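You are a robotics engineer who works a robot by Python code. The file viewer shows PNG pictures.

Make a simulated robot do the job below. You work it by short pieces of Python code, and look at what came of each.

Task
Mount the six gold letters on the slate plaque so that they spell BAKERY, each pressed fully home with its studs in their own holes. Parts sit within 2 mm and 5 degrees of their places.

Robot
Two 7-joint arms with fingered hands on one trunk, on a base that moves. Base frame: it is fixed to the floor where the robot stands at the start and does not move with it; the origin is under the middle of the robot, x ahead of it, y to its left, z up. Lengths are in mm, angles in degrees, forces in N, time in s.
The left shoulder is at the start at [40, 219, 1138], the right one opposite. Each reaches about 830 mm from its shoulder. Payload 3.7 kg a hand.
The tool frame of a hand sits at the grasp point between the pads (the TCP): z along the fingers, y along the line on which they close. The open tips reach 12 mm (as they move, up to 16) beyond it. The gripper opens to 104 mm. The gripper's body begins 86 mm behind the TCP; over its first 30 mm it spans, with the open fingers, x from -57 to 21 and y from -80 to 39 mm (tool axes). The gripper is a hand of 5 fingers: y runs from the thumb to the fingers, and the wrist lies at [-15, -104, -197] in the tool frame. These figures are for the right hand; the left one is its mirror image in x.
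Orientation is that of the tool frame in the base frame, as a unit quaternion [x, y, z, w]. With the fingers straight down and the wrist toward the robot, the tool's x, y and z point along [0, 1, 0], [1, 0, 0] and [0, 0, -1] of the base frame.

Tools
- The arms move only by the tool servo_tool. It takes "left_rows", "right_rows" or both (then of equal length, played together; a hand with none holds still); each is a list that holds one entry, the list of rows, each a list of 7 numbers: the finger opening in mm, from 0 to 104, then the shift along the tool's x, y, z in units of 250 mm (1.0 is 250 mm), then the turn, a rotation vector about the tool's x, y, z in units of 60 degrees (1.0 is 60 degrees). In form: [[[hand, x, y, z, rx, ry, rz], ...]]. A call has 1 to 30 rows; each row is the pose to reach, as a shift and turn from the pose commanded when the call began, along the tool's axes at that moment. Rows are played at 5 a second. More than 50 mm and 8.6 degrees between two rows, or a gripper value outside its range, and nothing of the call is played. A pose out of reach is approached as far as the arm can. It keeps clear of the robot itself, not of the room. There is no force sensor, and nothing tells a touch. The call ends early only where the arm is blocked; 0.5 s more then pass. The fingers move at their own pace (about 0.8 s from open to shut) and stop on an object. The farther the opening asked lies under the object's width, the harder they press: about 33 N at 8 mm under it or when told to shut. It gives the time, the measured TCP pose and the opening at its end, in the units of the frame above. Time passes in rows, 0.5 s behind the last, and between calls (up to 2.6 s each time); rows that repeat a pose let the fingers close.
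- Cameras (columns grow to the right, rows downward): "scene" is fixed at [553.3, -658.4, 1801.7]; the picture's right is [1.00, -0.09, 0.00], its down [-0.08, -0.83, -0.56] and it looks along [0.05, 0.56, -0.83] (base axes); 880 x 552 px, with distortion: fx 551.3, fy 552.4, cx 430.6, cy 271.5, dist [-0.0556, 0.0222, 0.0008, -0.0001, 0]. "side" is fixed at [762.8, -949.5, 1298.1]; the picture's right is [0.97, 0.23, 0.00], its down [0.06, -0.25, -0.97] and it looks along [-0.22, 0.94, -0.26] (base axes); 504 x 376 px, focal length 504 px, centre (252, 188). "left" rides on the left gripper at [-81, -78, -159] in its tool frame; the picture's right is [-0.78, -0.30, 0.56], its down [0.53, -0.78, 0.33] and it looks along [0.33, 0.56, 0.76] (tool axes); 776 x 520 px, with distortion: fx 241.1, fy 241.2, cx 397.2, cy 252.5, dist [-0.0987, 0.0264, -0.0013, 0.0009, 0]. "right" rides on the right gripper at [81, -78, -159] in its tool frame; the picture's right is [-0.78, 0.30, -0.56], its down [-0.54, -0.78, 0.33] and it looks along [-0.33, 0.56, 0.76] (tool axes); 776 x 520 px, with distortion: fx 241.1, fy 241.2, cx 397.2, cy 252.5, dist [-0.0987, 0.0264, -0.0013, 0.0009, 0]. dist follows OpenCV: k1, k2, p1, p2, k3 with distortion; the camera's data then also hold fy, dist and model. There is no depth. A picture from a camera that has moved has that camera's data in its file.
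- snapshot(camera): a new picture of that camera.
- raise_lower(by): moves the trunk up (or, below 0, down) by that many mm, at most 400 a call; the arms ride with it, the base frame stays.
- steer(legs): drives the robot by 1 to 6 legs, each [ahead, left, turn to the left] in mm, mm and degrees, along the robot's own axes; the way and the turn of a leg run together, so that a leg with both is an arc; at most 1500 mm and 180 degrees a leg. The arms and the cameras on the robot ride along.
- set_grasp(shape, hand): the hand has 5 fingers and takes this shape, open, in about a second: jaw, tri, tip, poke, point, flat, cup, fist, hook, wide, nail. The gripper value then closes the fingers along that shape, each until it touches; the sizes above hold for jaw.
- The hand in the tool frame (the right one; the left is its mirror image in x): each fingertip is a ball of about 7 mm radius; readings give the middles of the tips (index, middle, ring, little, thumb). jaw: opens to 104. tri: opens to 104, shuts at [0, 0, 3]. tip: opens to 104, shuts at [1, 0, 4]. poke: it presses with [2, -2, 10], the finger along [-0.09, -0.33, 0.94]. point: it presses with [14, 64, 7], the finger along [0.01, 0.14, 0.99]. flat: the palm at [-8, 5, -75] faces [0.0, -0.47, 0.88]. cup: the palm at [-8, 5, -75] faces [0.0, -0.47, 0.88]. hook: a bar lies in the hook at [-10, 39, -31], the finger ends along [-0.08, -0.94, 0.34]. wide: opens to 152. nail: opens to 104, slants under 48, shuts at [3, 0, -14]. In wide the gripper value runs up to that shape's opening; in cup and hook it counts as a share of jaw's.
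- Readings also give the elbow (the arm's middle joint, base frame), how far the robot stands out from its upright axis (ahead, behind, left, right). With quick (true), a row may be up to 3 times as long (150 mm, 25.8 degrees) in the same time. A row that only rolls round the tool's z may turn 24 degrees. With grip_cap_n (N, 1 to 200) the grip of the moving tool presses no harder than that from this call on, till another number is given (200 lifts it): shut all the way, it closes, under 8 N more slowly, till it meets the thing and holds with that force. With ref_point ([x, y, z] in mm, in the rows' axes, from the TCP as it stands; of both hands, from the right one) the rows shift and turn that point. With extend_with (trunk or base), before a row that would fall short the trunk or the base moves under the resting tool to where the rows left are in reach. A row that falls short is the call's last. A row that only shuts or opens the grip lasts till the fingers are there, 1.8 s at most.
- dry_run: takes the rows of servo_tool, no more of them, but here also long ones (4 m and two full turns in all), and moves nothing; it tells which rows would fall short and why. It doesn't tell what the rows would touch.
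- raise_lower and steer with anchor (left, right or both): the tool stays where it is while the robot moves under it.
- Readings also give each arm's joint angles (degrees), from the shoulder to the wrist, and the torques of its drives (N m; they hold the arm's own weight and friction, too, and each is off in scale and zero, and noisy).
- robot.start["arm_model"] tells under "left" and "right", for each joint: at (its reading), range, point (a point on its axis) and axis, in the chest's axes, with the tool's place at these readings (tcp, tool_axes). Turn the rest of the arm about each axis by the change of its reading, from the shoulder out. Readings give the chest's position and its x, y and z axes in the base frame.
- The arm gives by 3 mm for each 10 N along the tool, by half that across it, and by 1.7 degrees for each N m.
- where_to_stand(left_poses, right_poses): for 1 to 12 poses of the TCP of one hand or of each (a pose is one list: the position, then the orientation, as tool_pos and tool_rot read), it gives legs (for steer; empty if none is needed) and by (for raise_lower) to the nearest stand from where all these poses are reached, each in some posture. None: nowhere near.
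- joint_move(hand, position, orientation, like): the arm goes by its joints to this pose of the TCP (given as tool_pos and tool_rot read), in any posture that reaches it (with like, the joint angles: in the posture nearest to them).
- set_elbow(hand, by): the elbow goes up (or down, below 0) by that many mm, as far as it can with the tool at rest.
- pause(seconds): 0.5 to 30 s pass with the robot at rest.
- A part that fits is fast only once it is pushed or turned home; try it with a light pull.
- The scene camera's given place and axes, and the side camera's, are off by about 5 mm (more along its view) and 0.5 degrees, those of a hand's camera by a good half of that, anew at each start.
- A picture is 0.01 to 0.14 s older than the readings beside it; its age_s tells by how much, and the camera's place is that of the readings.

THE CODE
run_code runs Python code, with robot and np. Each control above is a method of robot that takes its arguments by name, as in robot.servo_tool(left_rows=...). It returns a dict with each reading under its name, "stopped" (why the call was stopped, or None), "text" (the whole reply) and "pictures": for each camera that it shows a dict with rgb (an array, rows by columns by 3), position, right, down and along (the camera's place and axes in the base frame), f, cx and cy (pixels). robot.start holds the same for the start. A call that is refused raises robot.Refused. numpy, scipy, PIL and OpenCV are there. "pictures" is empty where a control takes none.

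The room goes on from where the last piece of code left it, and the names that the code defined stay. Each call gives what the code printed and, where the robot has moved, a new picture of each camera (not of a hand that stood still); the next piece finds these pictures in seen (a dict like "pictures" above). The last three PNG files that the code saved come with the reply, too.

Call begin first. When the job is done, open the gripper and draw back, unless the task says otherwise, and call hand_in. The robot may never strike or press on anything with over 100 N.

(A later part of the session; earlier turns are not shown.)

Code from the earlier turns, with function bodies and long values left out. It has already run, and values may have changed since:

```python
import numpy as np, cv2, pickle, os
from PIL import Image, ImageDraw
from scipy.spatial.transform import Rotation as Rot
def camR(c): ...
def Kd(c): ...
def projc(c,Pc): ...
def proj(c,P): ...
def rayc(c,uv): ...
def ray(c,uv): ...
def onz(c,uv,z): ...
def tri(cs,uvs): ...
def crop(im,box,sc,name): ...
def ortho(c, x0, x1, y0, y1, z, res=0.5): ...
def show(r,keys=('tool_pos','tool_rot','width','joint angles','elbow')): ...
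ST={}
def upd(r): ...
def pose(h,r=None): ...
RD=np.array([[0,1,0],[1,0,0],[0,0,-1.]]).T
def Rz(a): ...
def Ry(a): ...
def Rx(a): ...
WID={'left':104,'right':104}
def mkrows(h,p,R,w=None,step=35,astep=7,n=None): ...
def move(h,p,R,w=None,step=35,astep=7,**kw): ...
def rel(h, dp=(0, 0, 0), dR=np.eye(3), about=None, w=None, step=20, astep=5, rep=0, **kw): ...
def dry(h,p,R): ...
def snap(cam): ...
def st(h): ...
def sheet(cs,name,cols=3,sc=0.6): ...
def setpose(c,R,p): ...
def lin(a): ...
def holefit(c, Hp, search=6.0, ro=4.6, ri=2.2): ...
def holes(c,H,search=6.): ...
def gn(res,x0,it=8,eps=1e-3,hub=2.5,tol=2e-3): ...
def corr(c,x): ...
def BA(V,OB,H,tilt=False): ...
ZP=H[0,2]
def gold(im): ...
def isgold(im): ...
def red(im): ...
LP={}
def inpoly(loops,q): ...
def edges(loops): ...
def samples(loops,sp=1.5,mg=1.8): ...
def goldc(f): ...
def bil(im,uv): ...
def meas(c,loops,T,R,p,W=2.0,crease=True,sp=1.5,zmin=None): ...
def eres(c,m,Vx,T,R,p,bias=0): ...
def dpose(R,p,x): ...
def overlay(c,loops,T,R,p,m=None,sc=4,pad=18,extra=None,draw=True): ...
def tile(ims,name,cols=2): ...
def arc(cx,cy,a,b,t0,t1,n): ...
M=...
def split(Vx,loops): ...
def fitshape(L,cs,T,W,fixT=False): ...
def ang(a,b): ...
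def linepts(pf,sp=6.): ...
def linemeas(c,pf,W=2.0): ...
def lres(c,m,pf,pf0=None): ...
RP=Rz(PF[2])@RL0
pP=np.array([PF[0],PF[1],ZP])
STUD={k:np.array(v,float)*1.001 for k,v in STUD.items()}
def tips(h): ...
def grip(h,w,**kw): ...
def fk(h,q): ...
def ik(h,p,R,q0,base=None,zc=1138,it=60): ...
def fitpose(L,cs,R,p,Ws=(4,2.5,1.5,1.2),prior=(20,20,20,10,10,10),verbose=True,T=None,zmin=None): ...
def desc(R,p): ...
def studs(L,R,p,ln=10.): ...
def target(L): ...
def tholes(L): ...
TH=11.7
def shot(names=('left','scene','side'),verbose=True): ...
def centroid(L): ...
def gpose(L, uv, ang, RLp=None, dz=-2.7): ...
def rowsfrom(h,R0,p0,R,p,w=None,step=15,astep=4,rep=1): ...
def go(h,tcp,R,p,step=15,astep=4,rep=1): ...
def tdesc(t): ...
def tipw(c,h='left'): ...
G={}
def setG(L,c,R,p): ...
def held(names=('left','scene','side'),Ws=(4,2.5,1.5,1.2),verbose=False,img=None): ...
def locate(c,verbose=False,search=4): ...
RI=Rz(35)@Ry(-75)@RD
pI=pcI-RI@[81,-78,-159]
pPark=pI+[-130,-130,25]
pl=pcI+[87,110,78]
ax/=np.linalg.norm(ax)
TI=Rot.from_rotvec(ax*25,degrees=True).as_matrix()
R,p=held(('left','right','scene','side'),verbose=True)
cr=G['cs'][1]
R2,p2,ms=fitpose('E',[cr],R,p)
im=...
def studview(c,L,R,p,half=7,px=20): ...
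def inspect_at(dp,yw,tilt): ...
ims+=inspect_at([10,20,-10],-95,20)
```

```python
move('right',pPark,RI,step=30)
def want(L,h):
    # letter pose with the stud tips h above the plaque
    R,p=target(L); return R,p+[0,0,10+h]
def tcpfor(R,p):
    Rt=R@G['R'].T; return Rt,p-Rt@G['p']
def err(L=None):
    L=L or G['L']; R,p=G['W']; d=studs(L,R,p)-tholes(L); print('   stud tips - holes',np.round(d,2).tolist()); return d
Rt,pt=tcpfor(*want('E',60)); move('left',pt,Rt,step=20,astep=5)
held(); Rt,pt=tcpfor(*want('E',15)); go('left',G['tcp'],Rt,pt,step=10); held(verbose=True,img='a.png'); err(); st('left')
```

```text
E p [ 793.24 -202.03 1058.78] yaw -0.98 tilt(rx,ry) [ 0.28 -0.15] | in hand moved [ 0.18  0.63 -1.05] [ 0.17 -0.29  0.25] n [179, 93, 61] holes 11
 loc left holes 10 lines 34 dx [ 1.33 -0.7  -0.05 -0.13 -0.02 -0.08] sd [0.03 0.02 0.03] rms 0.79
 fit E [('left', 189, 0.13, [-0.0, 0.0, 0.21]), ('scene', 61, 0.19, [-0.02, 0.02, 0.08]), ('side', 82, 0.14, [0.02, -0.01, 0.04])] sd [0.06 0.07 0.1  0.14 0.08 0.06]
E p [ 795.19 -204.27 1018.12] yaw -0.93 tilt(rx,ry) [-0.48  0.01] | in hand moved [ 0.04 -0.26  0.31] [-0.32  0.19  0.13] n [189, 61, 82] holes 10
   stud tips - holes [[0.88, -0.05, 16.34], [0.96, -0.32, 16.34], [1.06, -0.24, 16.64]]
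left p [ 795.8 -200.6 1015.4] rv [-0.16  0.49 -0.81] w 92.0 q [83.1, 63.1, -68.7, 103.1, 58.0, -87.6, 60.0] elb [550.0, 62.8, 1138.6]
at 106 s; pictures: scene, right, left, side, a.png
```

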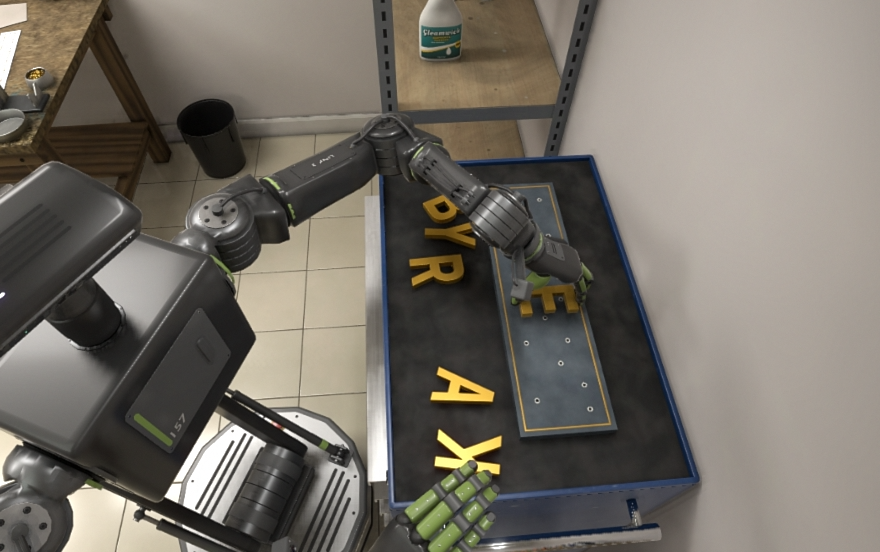

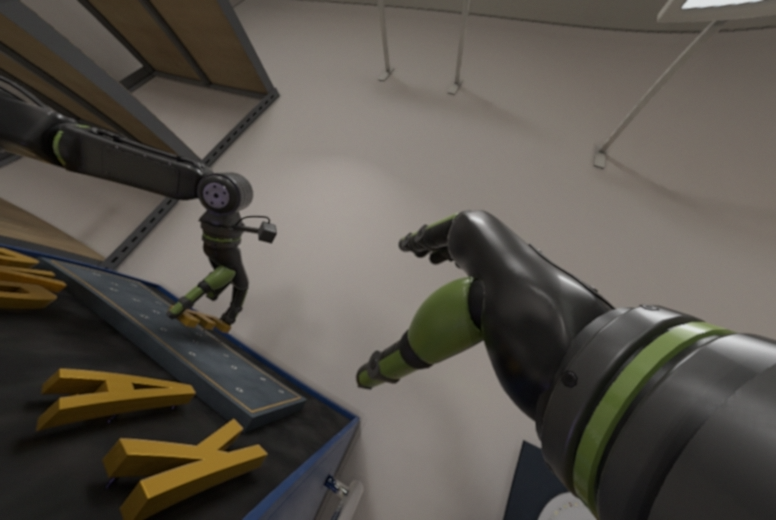

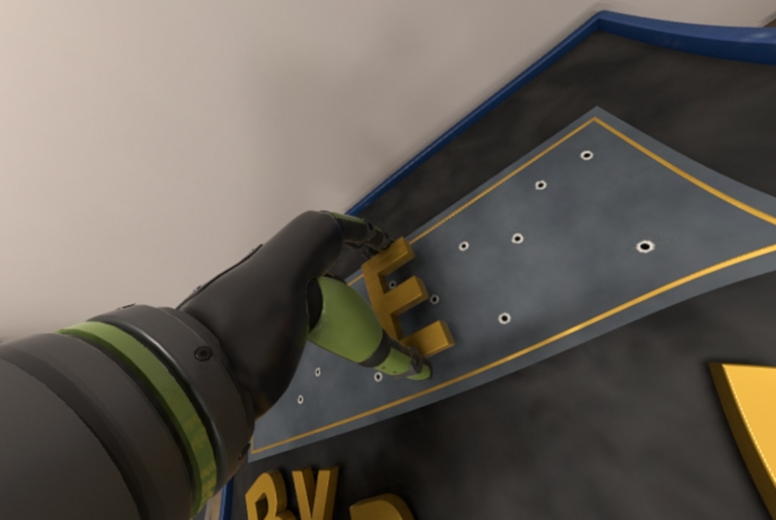

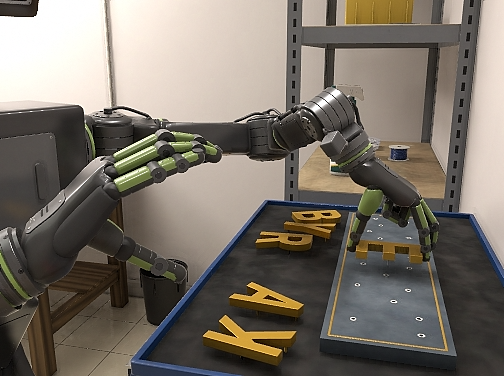

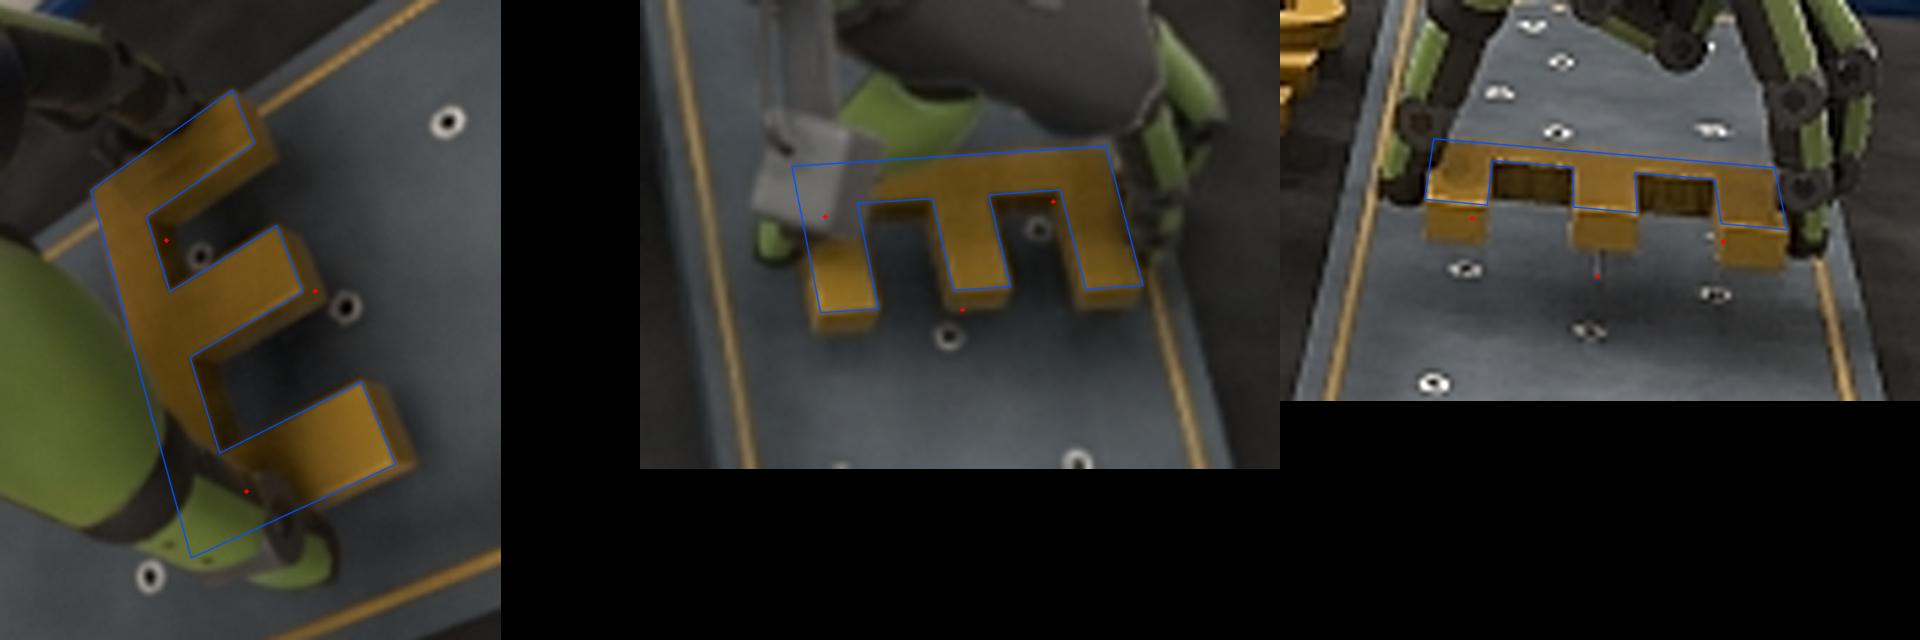

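```python
def servo(h,gain=1.0,names=('left','scene','side'),img=None,rg=1.0):
    Rt,pt=tcpfor(*want(G['L'],h)); R0,p0=G['tcp']
    d=pt-p0; d[:2]*=gain; Rt=Rot.from_rotvec(Rot.from_matrix(Rt@R0.T).as_rotvec()*rg).as_matrix()@R0
    go('left',G['tcp'],Rt,p0+d,step=3,astep=1,rep=2); held(names,Ws=(2.5,1.5,1.2),img=img)
    print('   asked',d,Rot.from_matrix(Rt@R0.T).as_rotvec(degrees=True),'got',G['tcp'][1]-p0,Rot.from_matrix(G['tcp'][0]@R0.T).as_rotvec(degrees=True))
    return err()
for h in (9,5,3,2.5): servo(h)
```

```text
E p [ 793.83 -205.07 1010.31] yaw -0.96 tilt(rx,ry) [0.21 0.13] | in hand moved [ 0.17  0.16 -0.25] [0.18 0.07 0.06] n [162, 41, 81] holes 9
   asked [-1.11  0.   -7.48] [ 0.48 -0.01 -0.29] got [-1.52 -0.93 -7.53] [ 0.51  0.05 -0.1 ]
   stud tips - holes [[-0.51, -0.61, 8.69], [-0.43, -0.84, 8.85], [-0.35, -0.78, 8.64]]
E p [ 794.03 -203.9  1006.69] yaw -1.43 tilt(rx,ry) [0.13 0.19] | in hand moved [-0.01  0.    0.03] [-0.06  0.01 -0.  ] n [172, 44, 86] holes 9
   asked [ 0.25  0.77 -3.71] [-0.21 -0.13 -0.26] got [ 0.23  1.17 -3.65] [-0.03  0.04 -0.46]
   stud tips - holes [[-0.18, 0.24, 5.01], [-0.09, 0.59, 5.24], [-0.3, 0.37, 5.05]]
E p [ 793.79 -203.75 1004.38] yaw -1.95 tilt(rx,ry) [-0.25 -0.22] | in hand moved [-0.11  0.08  0.14] [-0.31  0.03 -0.49] n [162, 51, 88] holes 9
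   asked [ 0.03 -0.4  -2.09] [-0.13 -0.19  0.21] got [-0.1   0.06 -2.46] [-0.06 -0.44 -0.03]
   stud tips - holes [[-0.09, -0.07, 2.82], [0.02, 0.9, 2.54], [-0.52, 0.37, 2.83]]
E p [ 794.06 -204.38 1004.06] yaw -1.21 tilt(rx,ry) [-0.26 -0.1 ] | in hand moved [-0.01  0.04  0.06] [ 0.    0.05 -0.31] n [171, 32, 85] holes 9
   asked [ 0.22 -0.53 -0.25] [0.25 0.22 0.73] got [ 0.21 -0.67 -0.38] [-0.01  0.08  1.06]
   stud tips - holes [[-0.11, -0.25, 2.42], [-0.03, -0.18, 2.3], [-0.1, -0.27, 2.52]]
at 110 s; pictures: scene, left, side
```

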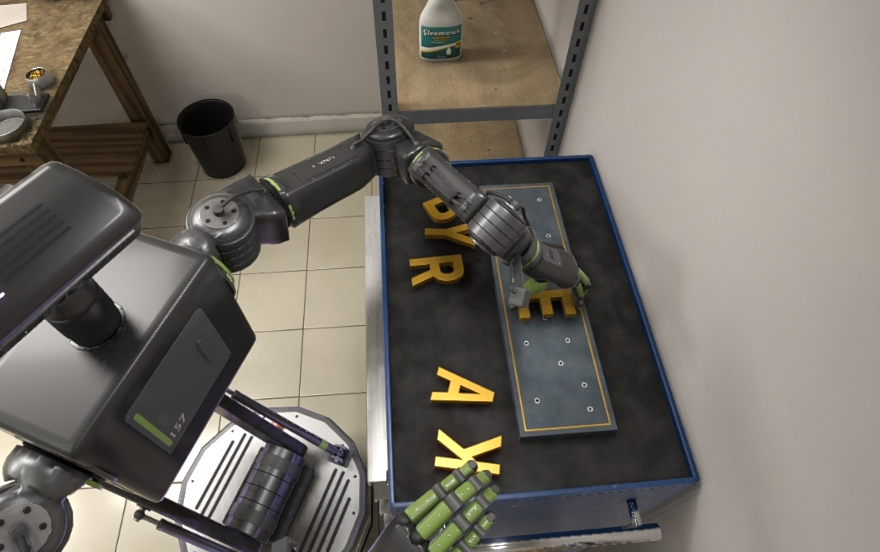

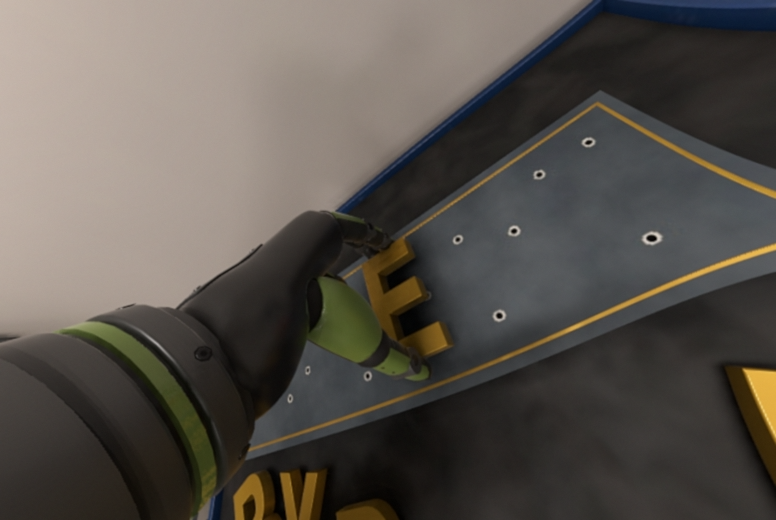

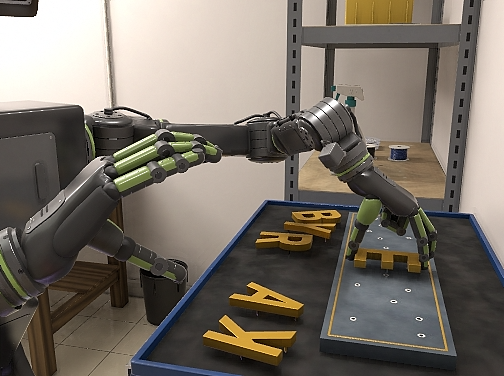

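```python
def cross():
    L=G['L']
    for sub in ([G['cs'][0]],G['cs'][1:]):
        R,p,ms=fitpose(L,sub,*G['W'],Ws=(2,1.5,1.2),verbose=False); print('   x',[c['name'] for c in sub],desc(R,p),np.round(studs(L,R,p)-tholes(L),2).tolist())
cross()
def down(dz,img=None,step=1.5):
    R0,p0=G['tcp']; go('left',G['tcp'],R0,p0+[0,0,-dz],step=step,rep=2); held(Ws=(2.5,1.5,1.2),img=img)
    print('   asked',-dz,'got',G['tcp'][1]-p0,Rot.from_matrix(G['tcp'][0]@R0.T).as_rotvec(degrees=True),'tq',ST['r']['left_joint torques']); return err()
down(4,img='a.png')
```

```text
x ['left'] p [ 794.37 -204.04 1003.32] yaw -1.30 tilt(rx,ry) [ 0.15 -0.41] [[0.34, 0.19, 2.0], [0.43, 0.37, 1.51], [0.29, 0.23, 1.66]]
   x ['scene', 'side'] p [ 794.07 -204.2  1004.05] yaw -0.31 tilt(rx,ry) [-0.35  0.26] [[-0.54, 0.45, 2.16], [-0.48, -0.57, 2.48], [0.0, -0.12, 2.53]]
E p [ 794.61 -204.73  999.59] yaw -0.60 tilt(rx,ry) [ 0.59 -0.26] | in hand moved [ 0.08 -0.03 -0.26] [ 0.82 -0.2   0.66] n [163, 52, 82] holes 9
   asked -4 got [ 0.48 -0.31 -4.2 ] [ 0.03  0.04 -0.05] tq [10.78, -0.09, 6.86, 0.16, -0.63, 0.39, 0.02]
   stud tips - holes [[0.3, 0.1, -1.65], [0.37, -0.58, -1.97], [0.67, -0.3, -2.17]]
at 111 s; pictures: scene, left, side, a.png
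```

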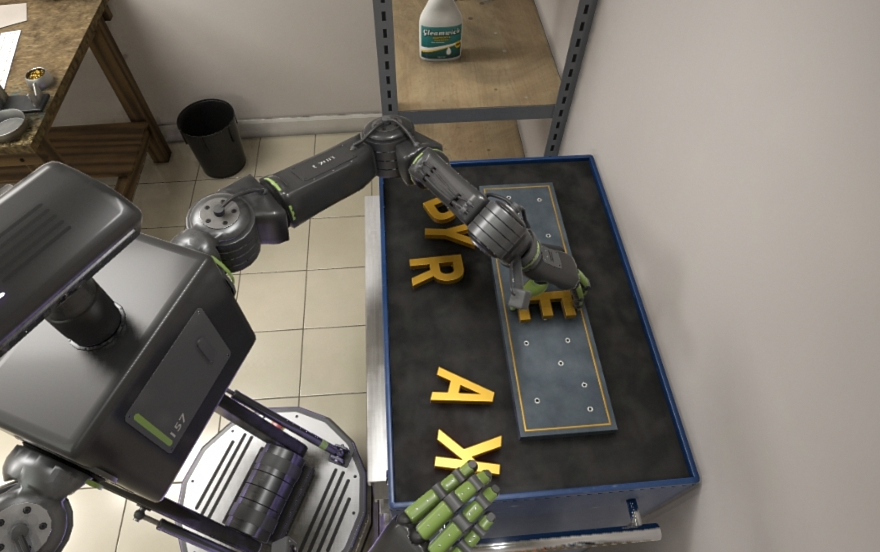

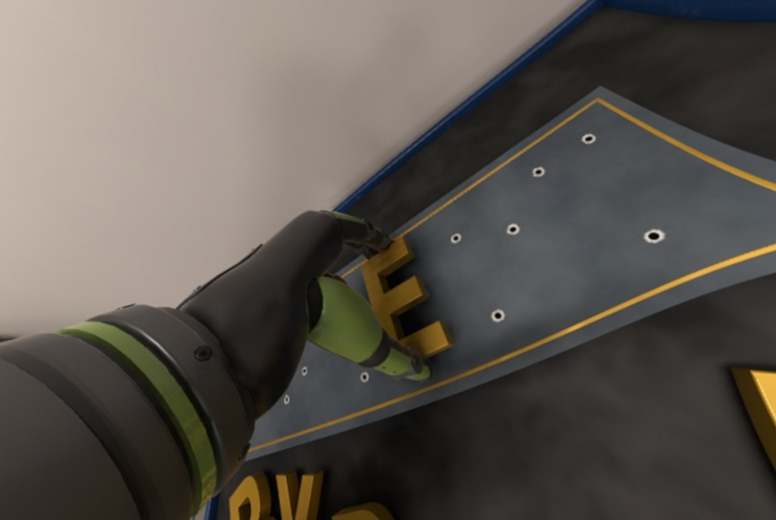

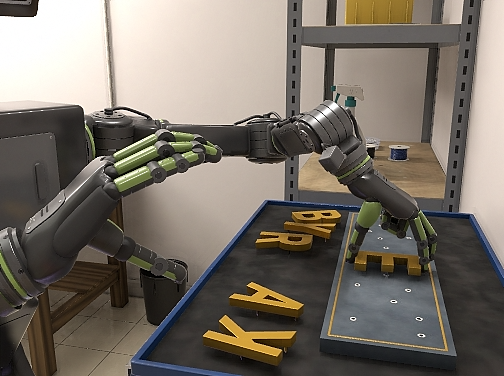

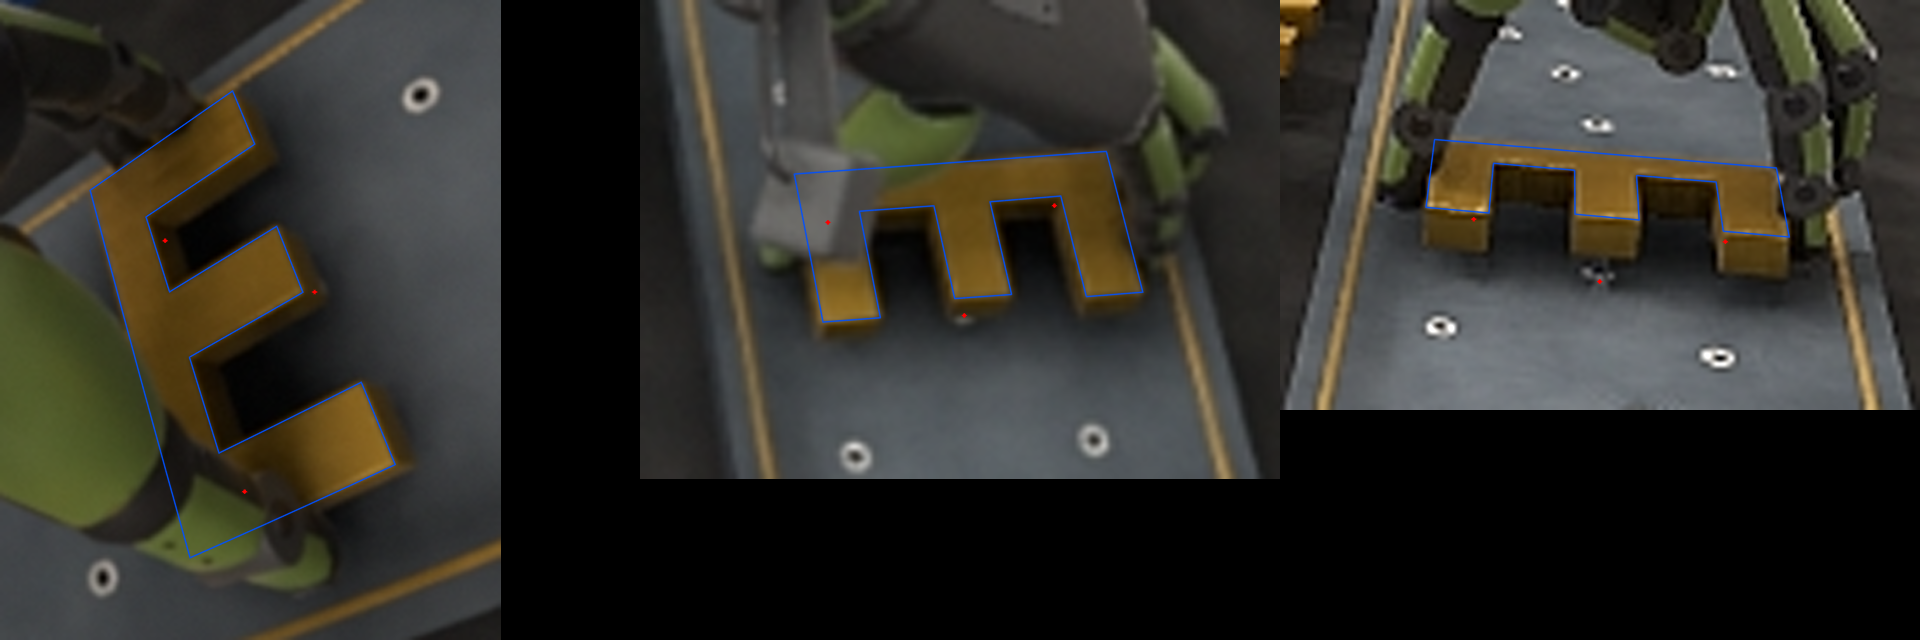

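```python
def ldiff(c0,c1,name,box=(335,215,480,410)):
    a=c0['rgb'][box[1]:box[3],box[0]:box[2]].astype(int); b=c1['rgb'][box[1]:box[3],box[0]:box[2]].astype(int)
    im=np.hstack([np.clip(a*1.5,0,255),np.clip(b*1.5,0,255),np.clip(128+3*(b-a),0,255)]).astype(np.uint8)
    Image.fromarray(cv2.resize(im,None,fx=3,fy=3,interpolation=cv2.INTER_CUBIC)).save(name)
c_prev=G['cs'][0]
down(3); ldiff(c_prev,G['cs'][0],'a.png')
```

```text
E p [ 794.58 -204.35  997.21] yaw -0.58 tilt(rx,ry) [ 0.38 -0.02] | in hand moved [-0.13 -0.04  0.13] [-0.19  0.22  0.06] n [180, 45, 80] holes 9
   asked -3 got [ 0.1   0.42 -2.52] [-0.02  0.02 -0.05] tq [10.6, 0.84, 7.47, 0.07, -0.83, 0.35, 0.07]
   stud tips - holes [[0.17, 0.41, -4.26], [0.24, -0.28, -4.29], [0.55, 0.01, -4.51]]
at 112 s; pictures: scene, side, a.png
```

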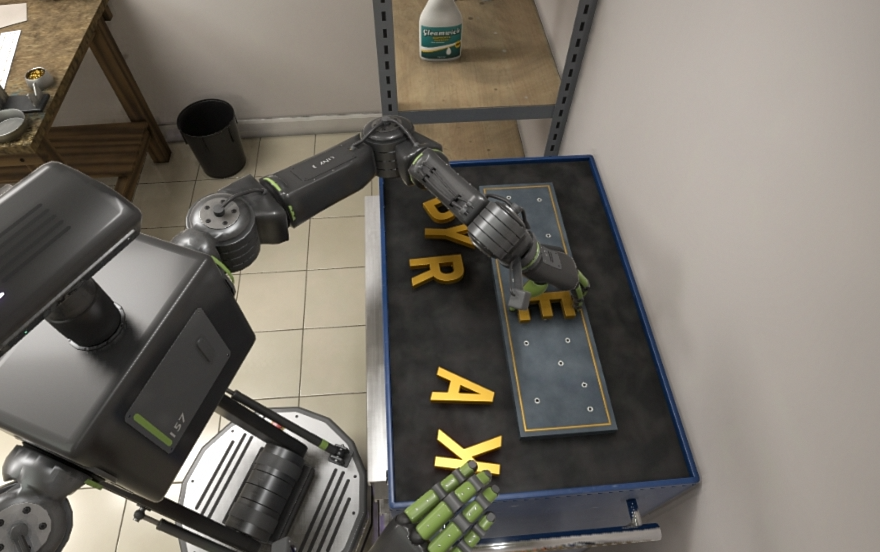

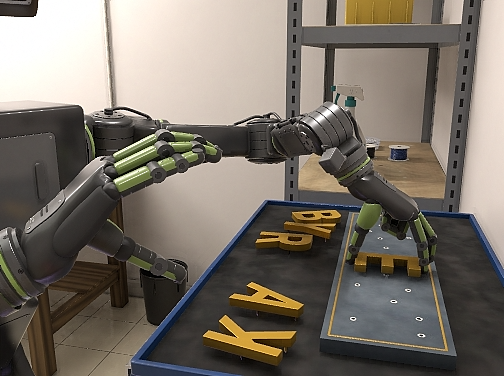

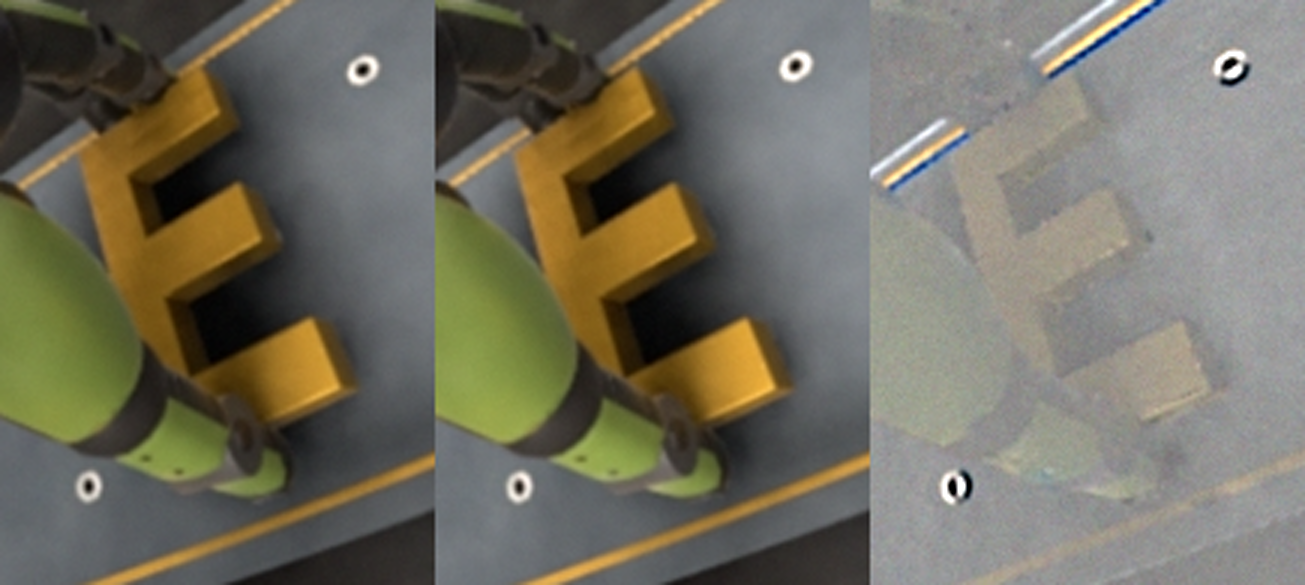

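```python
c_prev=G['cs'][0]
down(3); ldiff(c_prev,G['cs'][0],'a.png'); print(tipw(G['cs'][0])[[0,1,4]]-[0,0,ZP])
```

```text
E p [ 794.52 -204.1   995.16] yaw -0.47 tilt(rx,ry) [ 0.19 -0.16] | in hand moved [-0.04 -0.01 -0.08] [-0.17  0.09  0.12] n [190, 46, 83] holes 8
   asked -3 got [-0.01  0.26 -1.97] [-0.02 -0.22 -0.01] tq [9.06, 0.6, 6.05, -0.01, -0.61, 0.15, 0.04]
   stud tips - holes [[0.13, 0.66, -6.29], [0.2, -0.17, -6.48], [0.58, 0.18, -6.5]]
[[ 846.07 -210.3     7.59]
 [ 845.9  -191.71    8.99]
 [ 740.53 -201.07    9.65]]
at 113 s; pictures: scene, side, a.png
```

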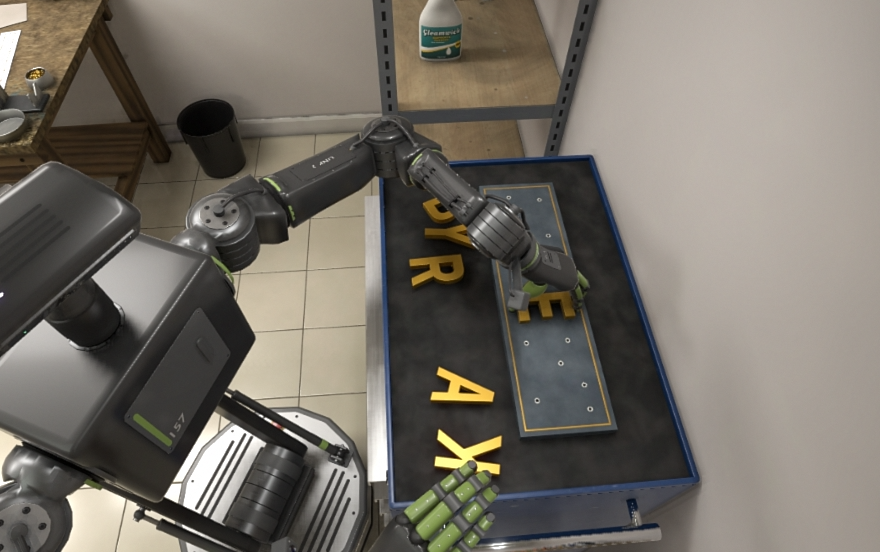

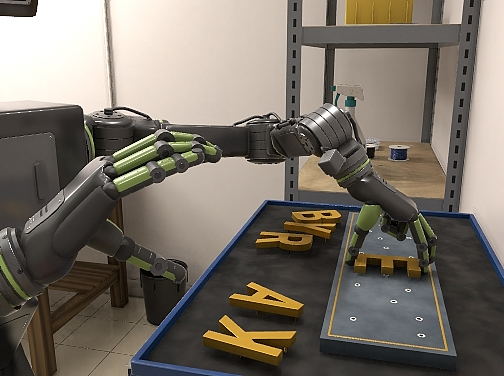

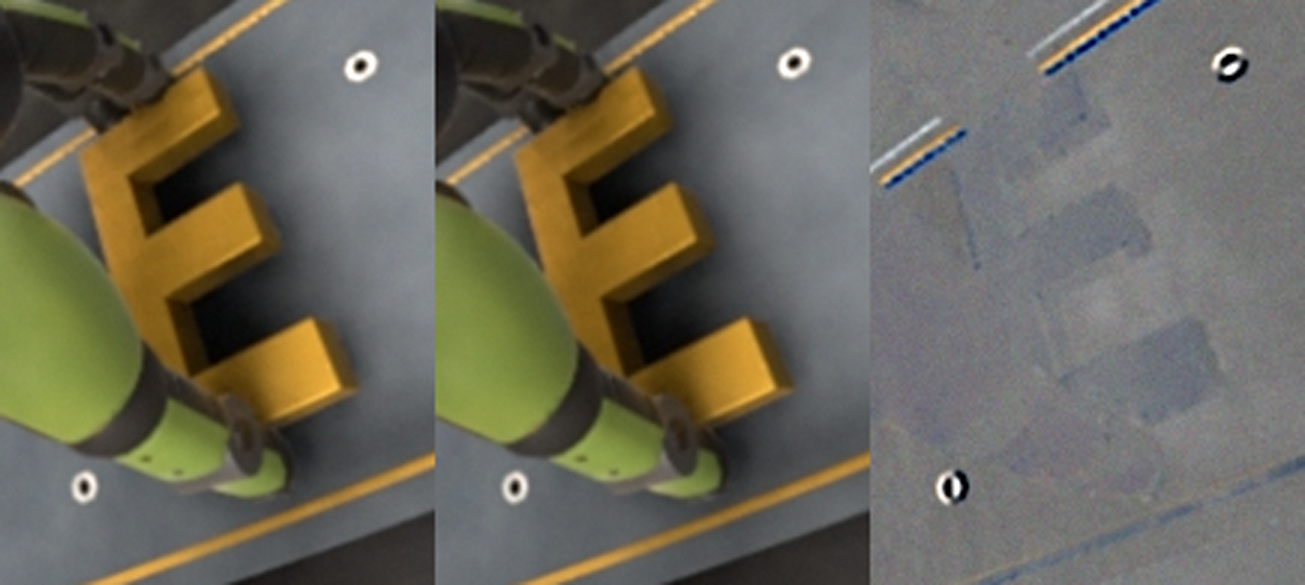

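```python
def release(w,up=45):
    r=upd(robot.servo_tool(left_rows=[[[w,0,0,-0.5/250,0,0,0]]*4])); WID['left']=w; print('width',r['left_width'])
    rel('left',[0,0,up],step=6,rep=1)
def look(L,RLp,names=('left','scene','side'),img=None,Ws=(4,2.5,1.5,1.2),verbose=False):
    cs=shot(names,verbose); R,p,ms=fitpose(L,cs,*RLp,Ws=Ws,verbose=verbose); LP[L]=(R,p); G['cs']=cs; G['tcp']=cs[0].get('tcp')
    print(L,desc(R,p),[len(m) for c,m in ms]); 
    if img: tile([overlay(c,M[L],TH,R,p,None,sc=None,pad=25) for c in cs],img,min(3,len(cs)))
    return R,p
def gap(L): 
    R,p=LP[L]; d=studs(L,R,p,0)-tholes(L); print('   stud roots - holes',np.round(d,2).tolist()); return d
release(104); look('E',G['W'],img='a.png',verbose=True); gap('E')
```

```text
width 102.5
 loc left holes 9 lines 29 dx [ 0.07 -0.79  1.04  0.02  0.01 -0.08] sd [0.05 0.03 0.03] rms 0.5
 fit E [('left', 194, 0.14, [-0.01, -0.01, 0.19]), ('scene', 69, 0.07, [0.01, -0.0, 0.08]), ('side', 97, 0.15, [-0.05, 0.01, 0.1])] sd [0.05 0.07 0.1  0.14 0.09 0.06]
E p [ 793.96 -204.37  991.44] yaw -0.88 tilt(rx,ry) [ 0.53 -0.31] [194, 69, 97]
   stud roots - holes [[-0.3, 0.17, 0.2], [-0.22, -0.16, -0.18], [-0.09, -0.05, -0.32]]
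at 117 s; pictures: scene, left, side, a.png
```

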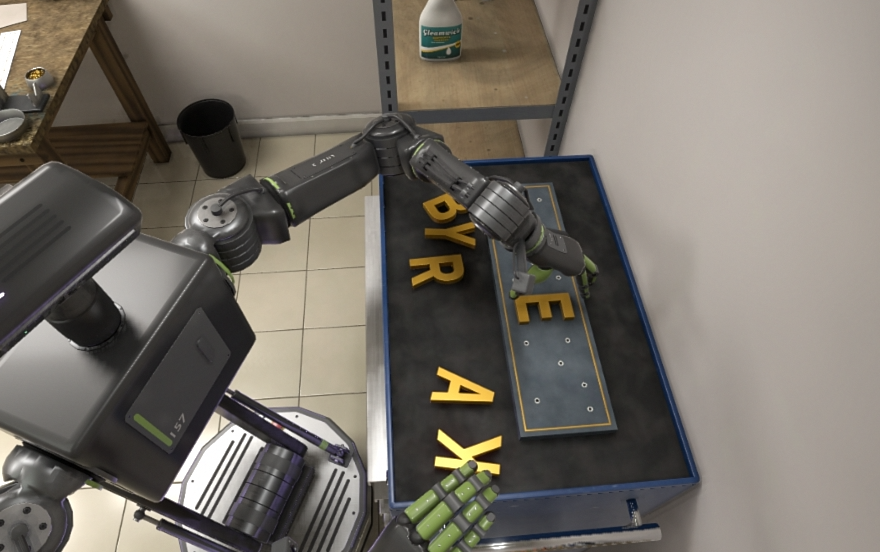

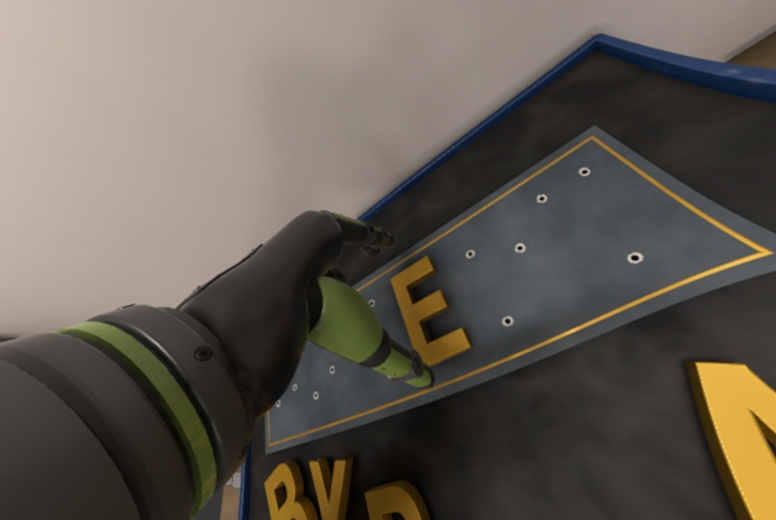

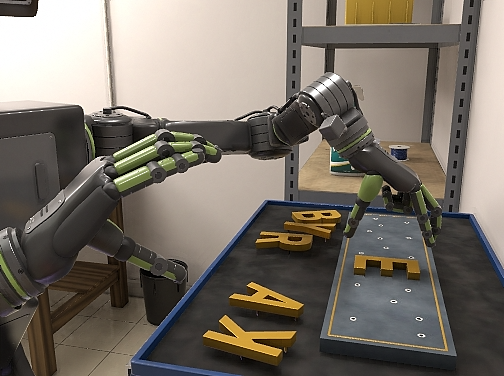

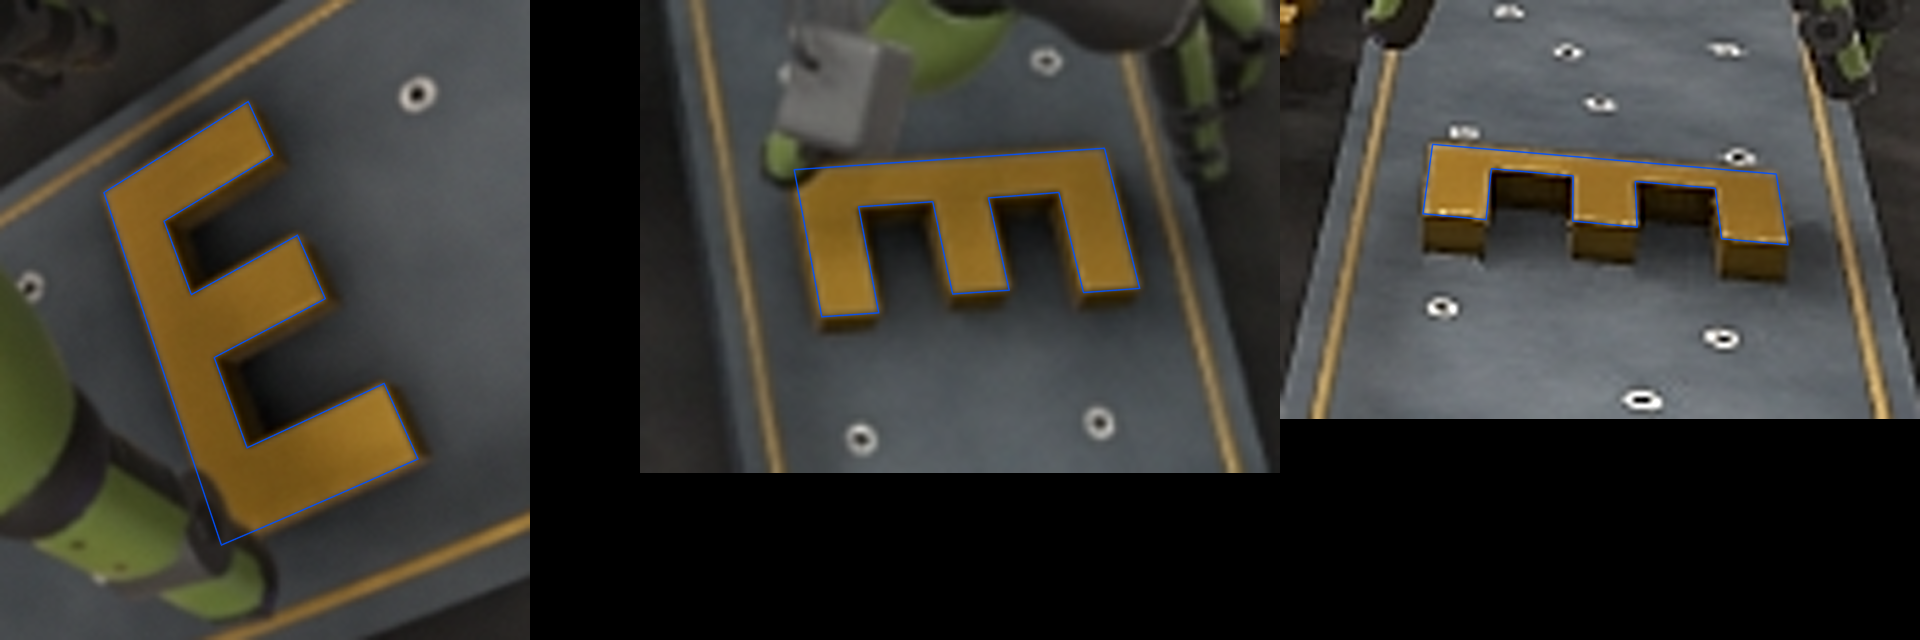

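```python
r=upd(robot.set_grasp(shape='poke',hand='left')); print(r['left_width'],r['left_fingertips'])
PK=np.array([-2,-2,10.])
def pokepose(L,uv,h,yw=-20):
    R,p=target(L); P=p+R@np.r_[uv,0]+[0,0,h]; Rt=Rz(yw)@RD; return Rt,P-Rt@PK
Rt,pt=pokepose('E',(12,0),20); move('left',pt,Rt,step=15); upd(robot.pause(seconds=0.5))
cs=shot(); print(tdesc(cs[0]['tcp']),pt); print(ST['r']['left_width'],tips('left'),tipw(cs[0]))
R,p=LP['E']
tile([overlay(c,M['E'],TH,R,p,None,sc=None,pad=35,extra=[(tipw(cs[0])[[0]],(255,0,0))]) for c in cs],'a.png',3)
```

```text
0.2 [[-1.7, 2.4, 3.8], [9.4, -2.3, -45.1], [25.4, -7.7, -49.2], [37.6, -8.9, -54.7], [-10.9, 1.6, -38.1]]
 loc left holes 14 lines 27 dx [-0.27  0.39  0.81 -0.08  0.04 -0.  ] sd [0.03 0.02 0.03] rms 0.68
tcp [ 794.96 -212.96 1021.26] yaw -20.23 tilt [ 0.08 -0.03] [ 796.37 -215.1  1021.61]
0.2 [[ -1.7   0.7   2.8]
 [  8.6  -4.  -47.5]
 [ 25.2  -7.4 -54.9]
 [ 37.1  -9.  -62. ]
 [ -5.6  -3.2 -41. ]] [[ 795.03 -214.79 1018.46]
 [ 794.16 -203.57 1068.78]
 [ 796.71 -186.83 1076.2 ]
 [ 799.32 -175.12 1083.32]
 [ 790.   -217.16 1062.26]]
at 120 s; pictures: scene, left, side, a.png
```

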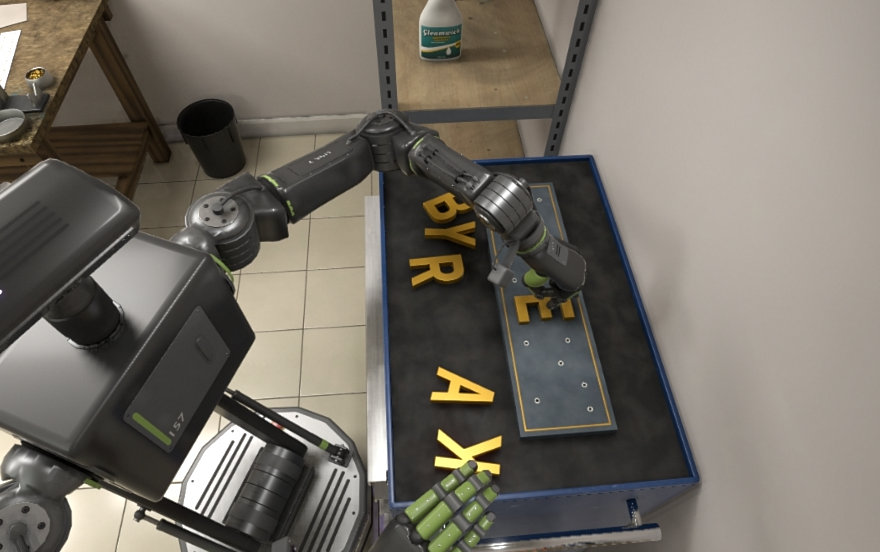

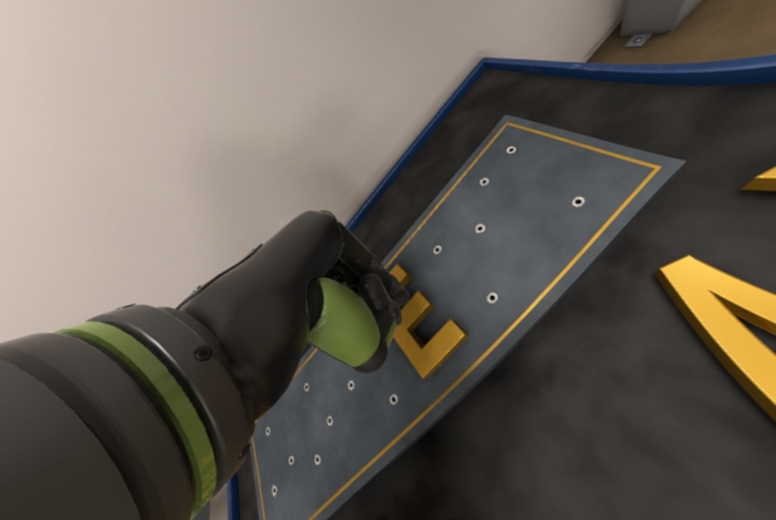

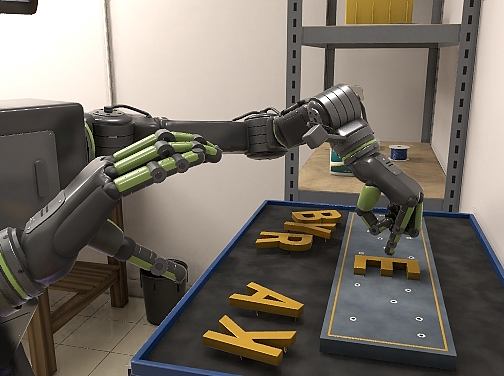

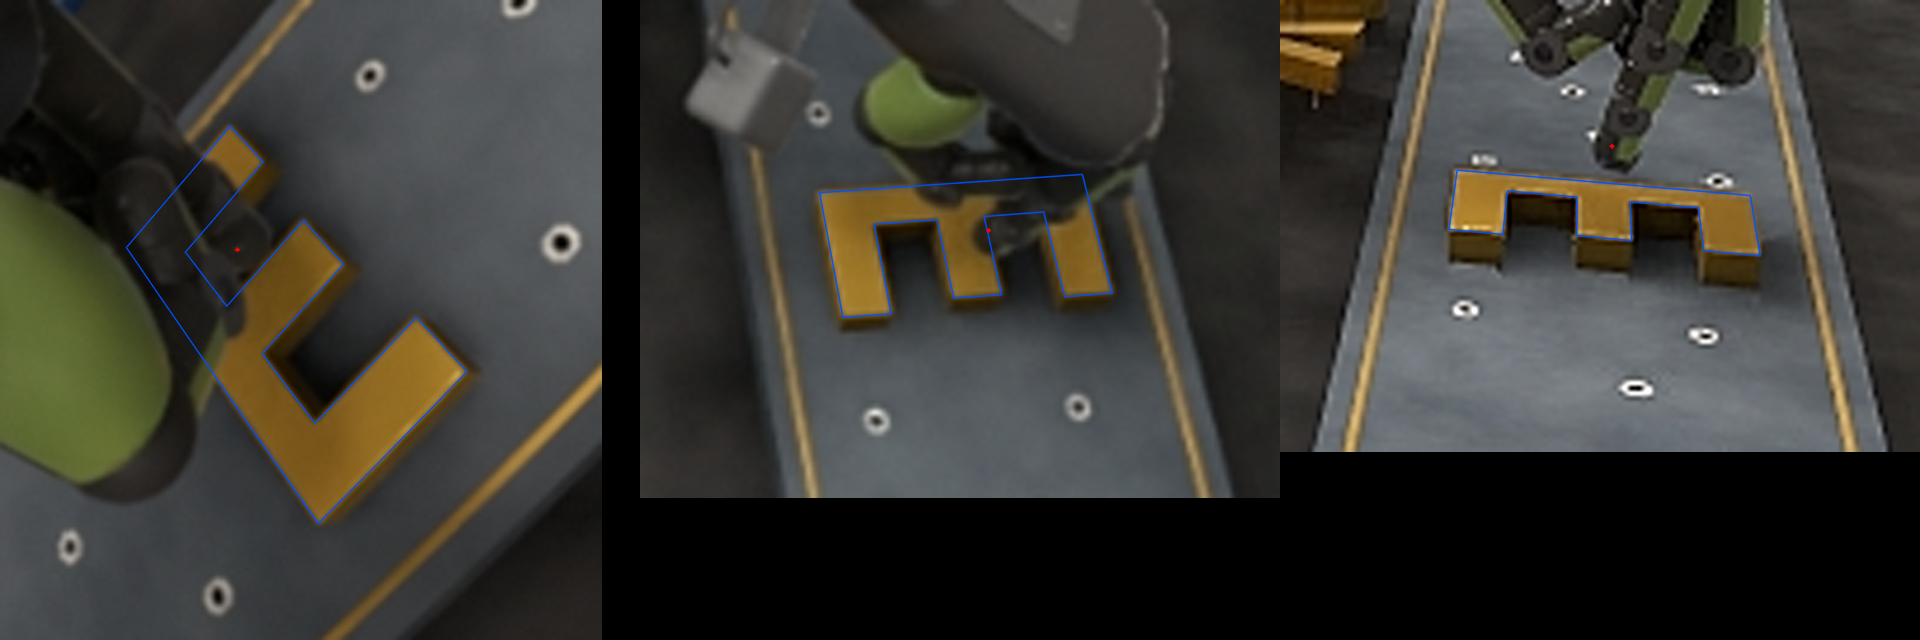

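```python
PK=np.array([-1.7,0.7,9.8])
def force(r0,r1,h='left'):
    t,R,pts,axs=fk(h,r1[h+'_joint angles']); J=np.cross(axs,t-pts)/1000
    dt=np.array(r1[h+'_joint torques'])-np.array(r0[h+'_joint torques'])
    w=np.array([1,1,1.3,1.3,3,3,3.]); F=np.linalg.lstsq(J*w[:,None],dt*w,rcond=None)[0]
    return np.array(r1['chest axes']).T@F
def press(L,uv,over=8,yw=-20,verbose=True):
    Rt,pt=pokepose(L,uv,12,yw); move('left',pt,Rt,step=15); upd(robot.pause(seconds=0.5))
    c=locate(snap('left')); Rt,pt=pokepose(L,uv,3,yw); go('left',c['tcp'],Rt,pt,step=4); r0=ST['r']
    c=locate(snap('left')); z0=c['tcp'][1][2]; Rt,pt=pokepose(L,uv,-over,yw); r=go('left',c['tcp'],Rt,pt,step=2,rep=3)
    c=locate(snap('left')); R,p=target(L); tip=(tipw(c)[0]-p)@R
    print(L,uv,'asked dz %.1f got %.1f'%(pt[2]-z0,c['tcp'][1][2]-z0),'tcp over contact %.1f'%(c['tcp'][1][2]-pt[2]-over),'ball',tip,'F',force(r0,r),r['left_fingertips'][0])
    rel('left',[0,0,over+12],step=5)
press('E',(12,0)); look('E',LP['E']); gap('E')
```

```text
E (12, 0) asked dz -10.8 got -1.5 tcp over contact 1.3 ball [12.52  1.05  7.76] F [ -3.53   0.08 -11.65] [-1.8, 0.0, 3.3]
E p [ 794.12 -204.26  991.84] yaw -0.63 tilt(rx,ry) [ 0.73 -0.44] [141, 42, 90]
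   stud roots - holes [[-0.2, 0.47, 0.75], [-0.13, -0.16, 0.22], [0.16, 0.1, 0.04]]
at 126 s; pictures: scene, left, side
```

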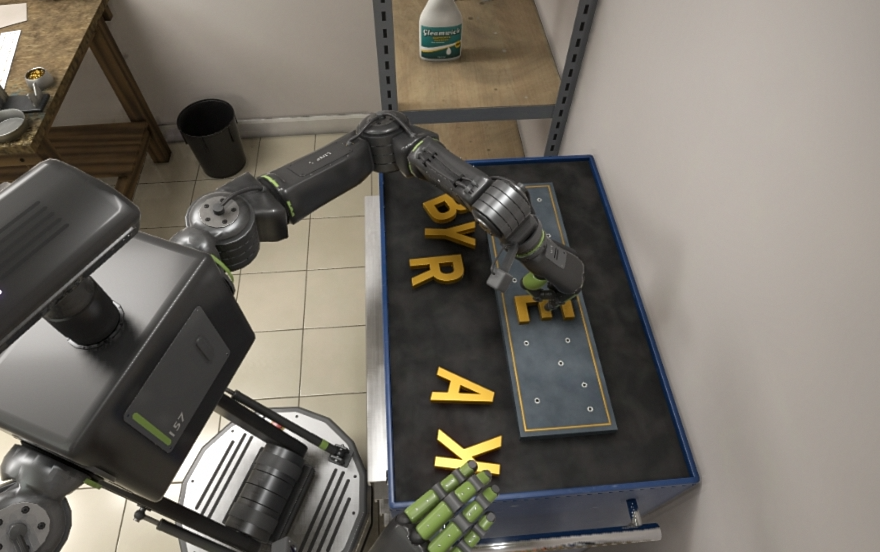

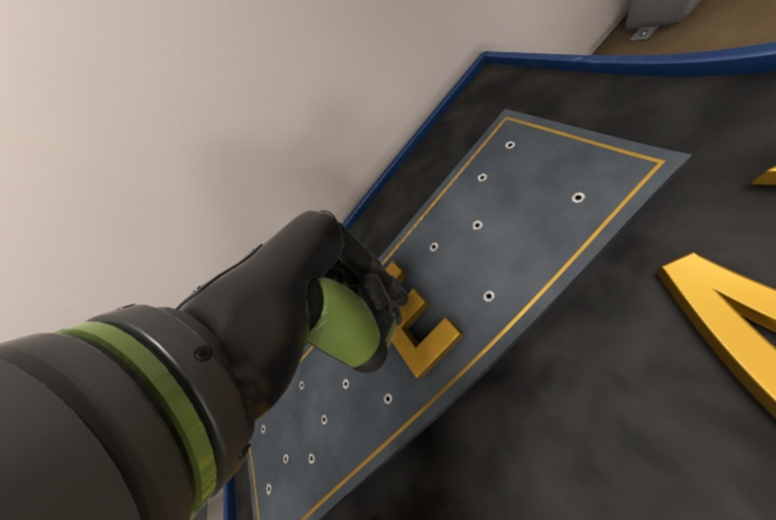

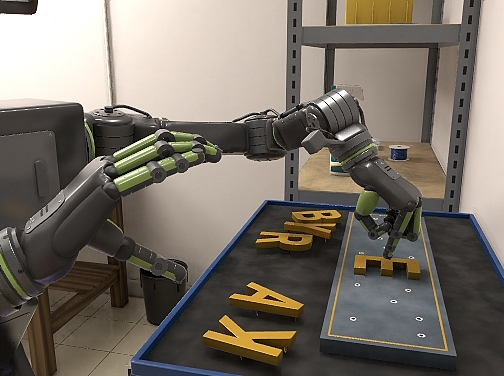

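```python
rel('left',[0,0,50]); upd(robot.set_grasp(shape='tri',hand='left')); WID['left']=104
GR={'Y':((0,-25),-90,14.4,28),'A':((0,-8),-90,41,56),'R':((-1.6,15),-90,54,66),'B':((-3.5,2),-90,50,64),'K':((-11,5),-90,37,52)}
def plan(L,RLp,others,name):
    uv,an,w,op=GR[L]; pg,Rg=gpose(L,uv,an,RLp); im=np.full((420,420,3),40,np.uint8); s=2.4
    f=lambda P:np.round(np.c_[210-(P[:,1]-pg[1])*s,210-(P[:,0]-pg[0])*s]).astype(np.int32)
    for K_,(R,p) in list(others.items())+[(L,RLp)]:
        cv2.fillPoly(im,[f(np.c_[a,0*a[:,0]]@R.T+p) for a in M[K_]],(220,170,40) if K_==L else (140,110,40))
    cv2.polylines(im,[f(np.array([[-255,-75,0],[255,-75,0],[255,75,0],[-255,75,0]])@RP.T+pP)],True,(120,140,160),1)
    for x,sg in((-9,1),(9,1),(0,-1)):
        for ww,col in((w/2+6,(0,255,0)),(op/2+7,(255,80,80)),(op/2+11.5,(120,60,60))):
            cv2.circle(im,tuple(map(int,f((pg+Rg@[x,sg*ww,0])[None])[0])),int(7*s),col,1,cv2.LINE_AA)
    return im
ims=[plan(L,LP[L],{k:LP[k] for k in 'BAKERY' if k!=L},'') for L in 'YARBK']
tile(ims,'a.png',3)
ims=[plan(L,target(L),{k:target(k) for k in 'BAKERY' if k!=L},'') for L in 'YARBK']
tile(ims,'b.png',3)
```

```text
at 128 s; pictures: scene, left, side, a.png, b.png
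```

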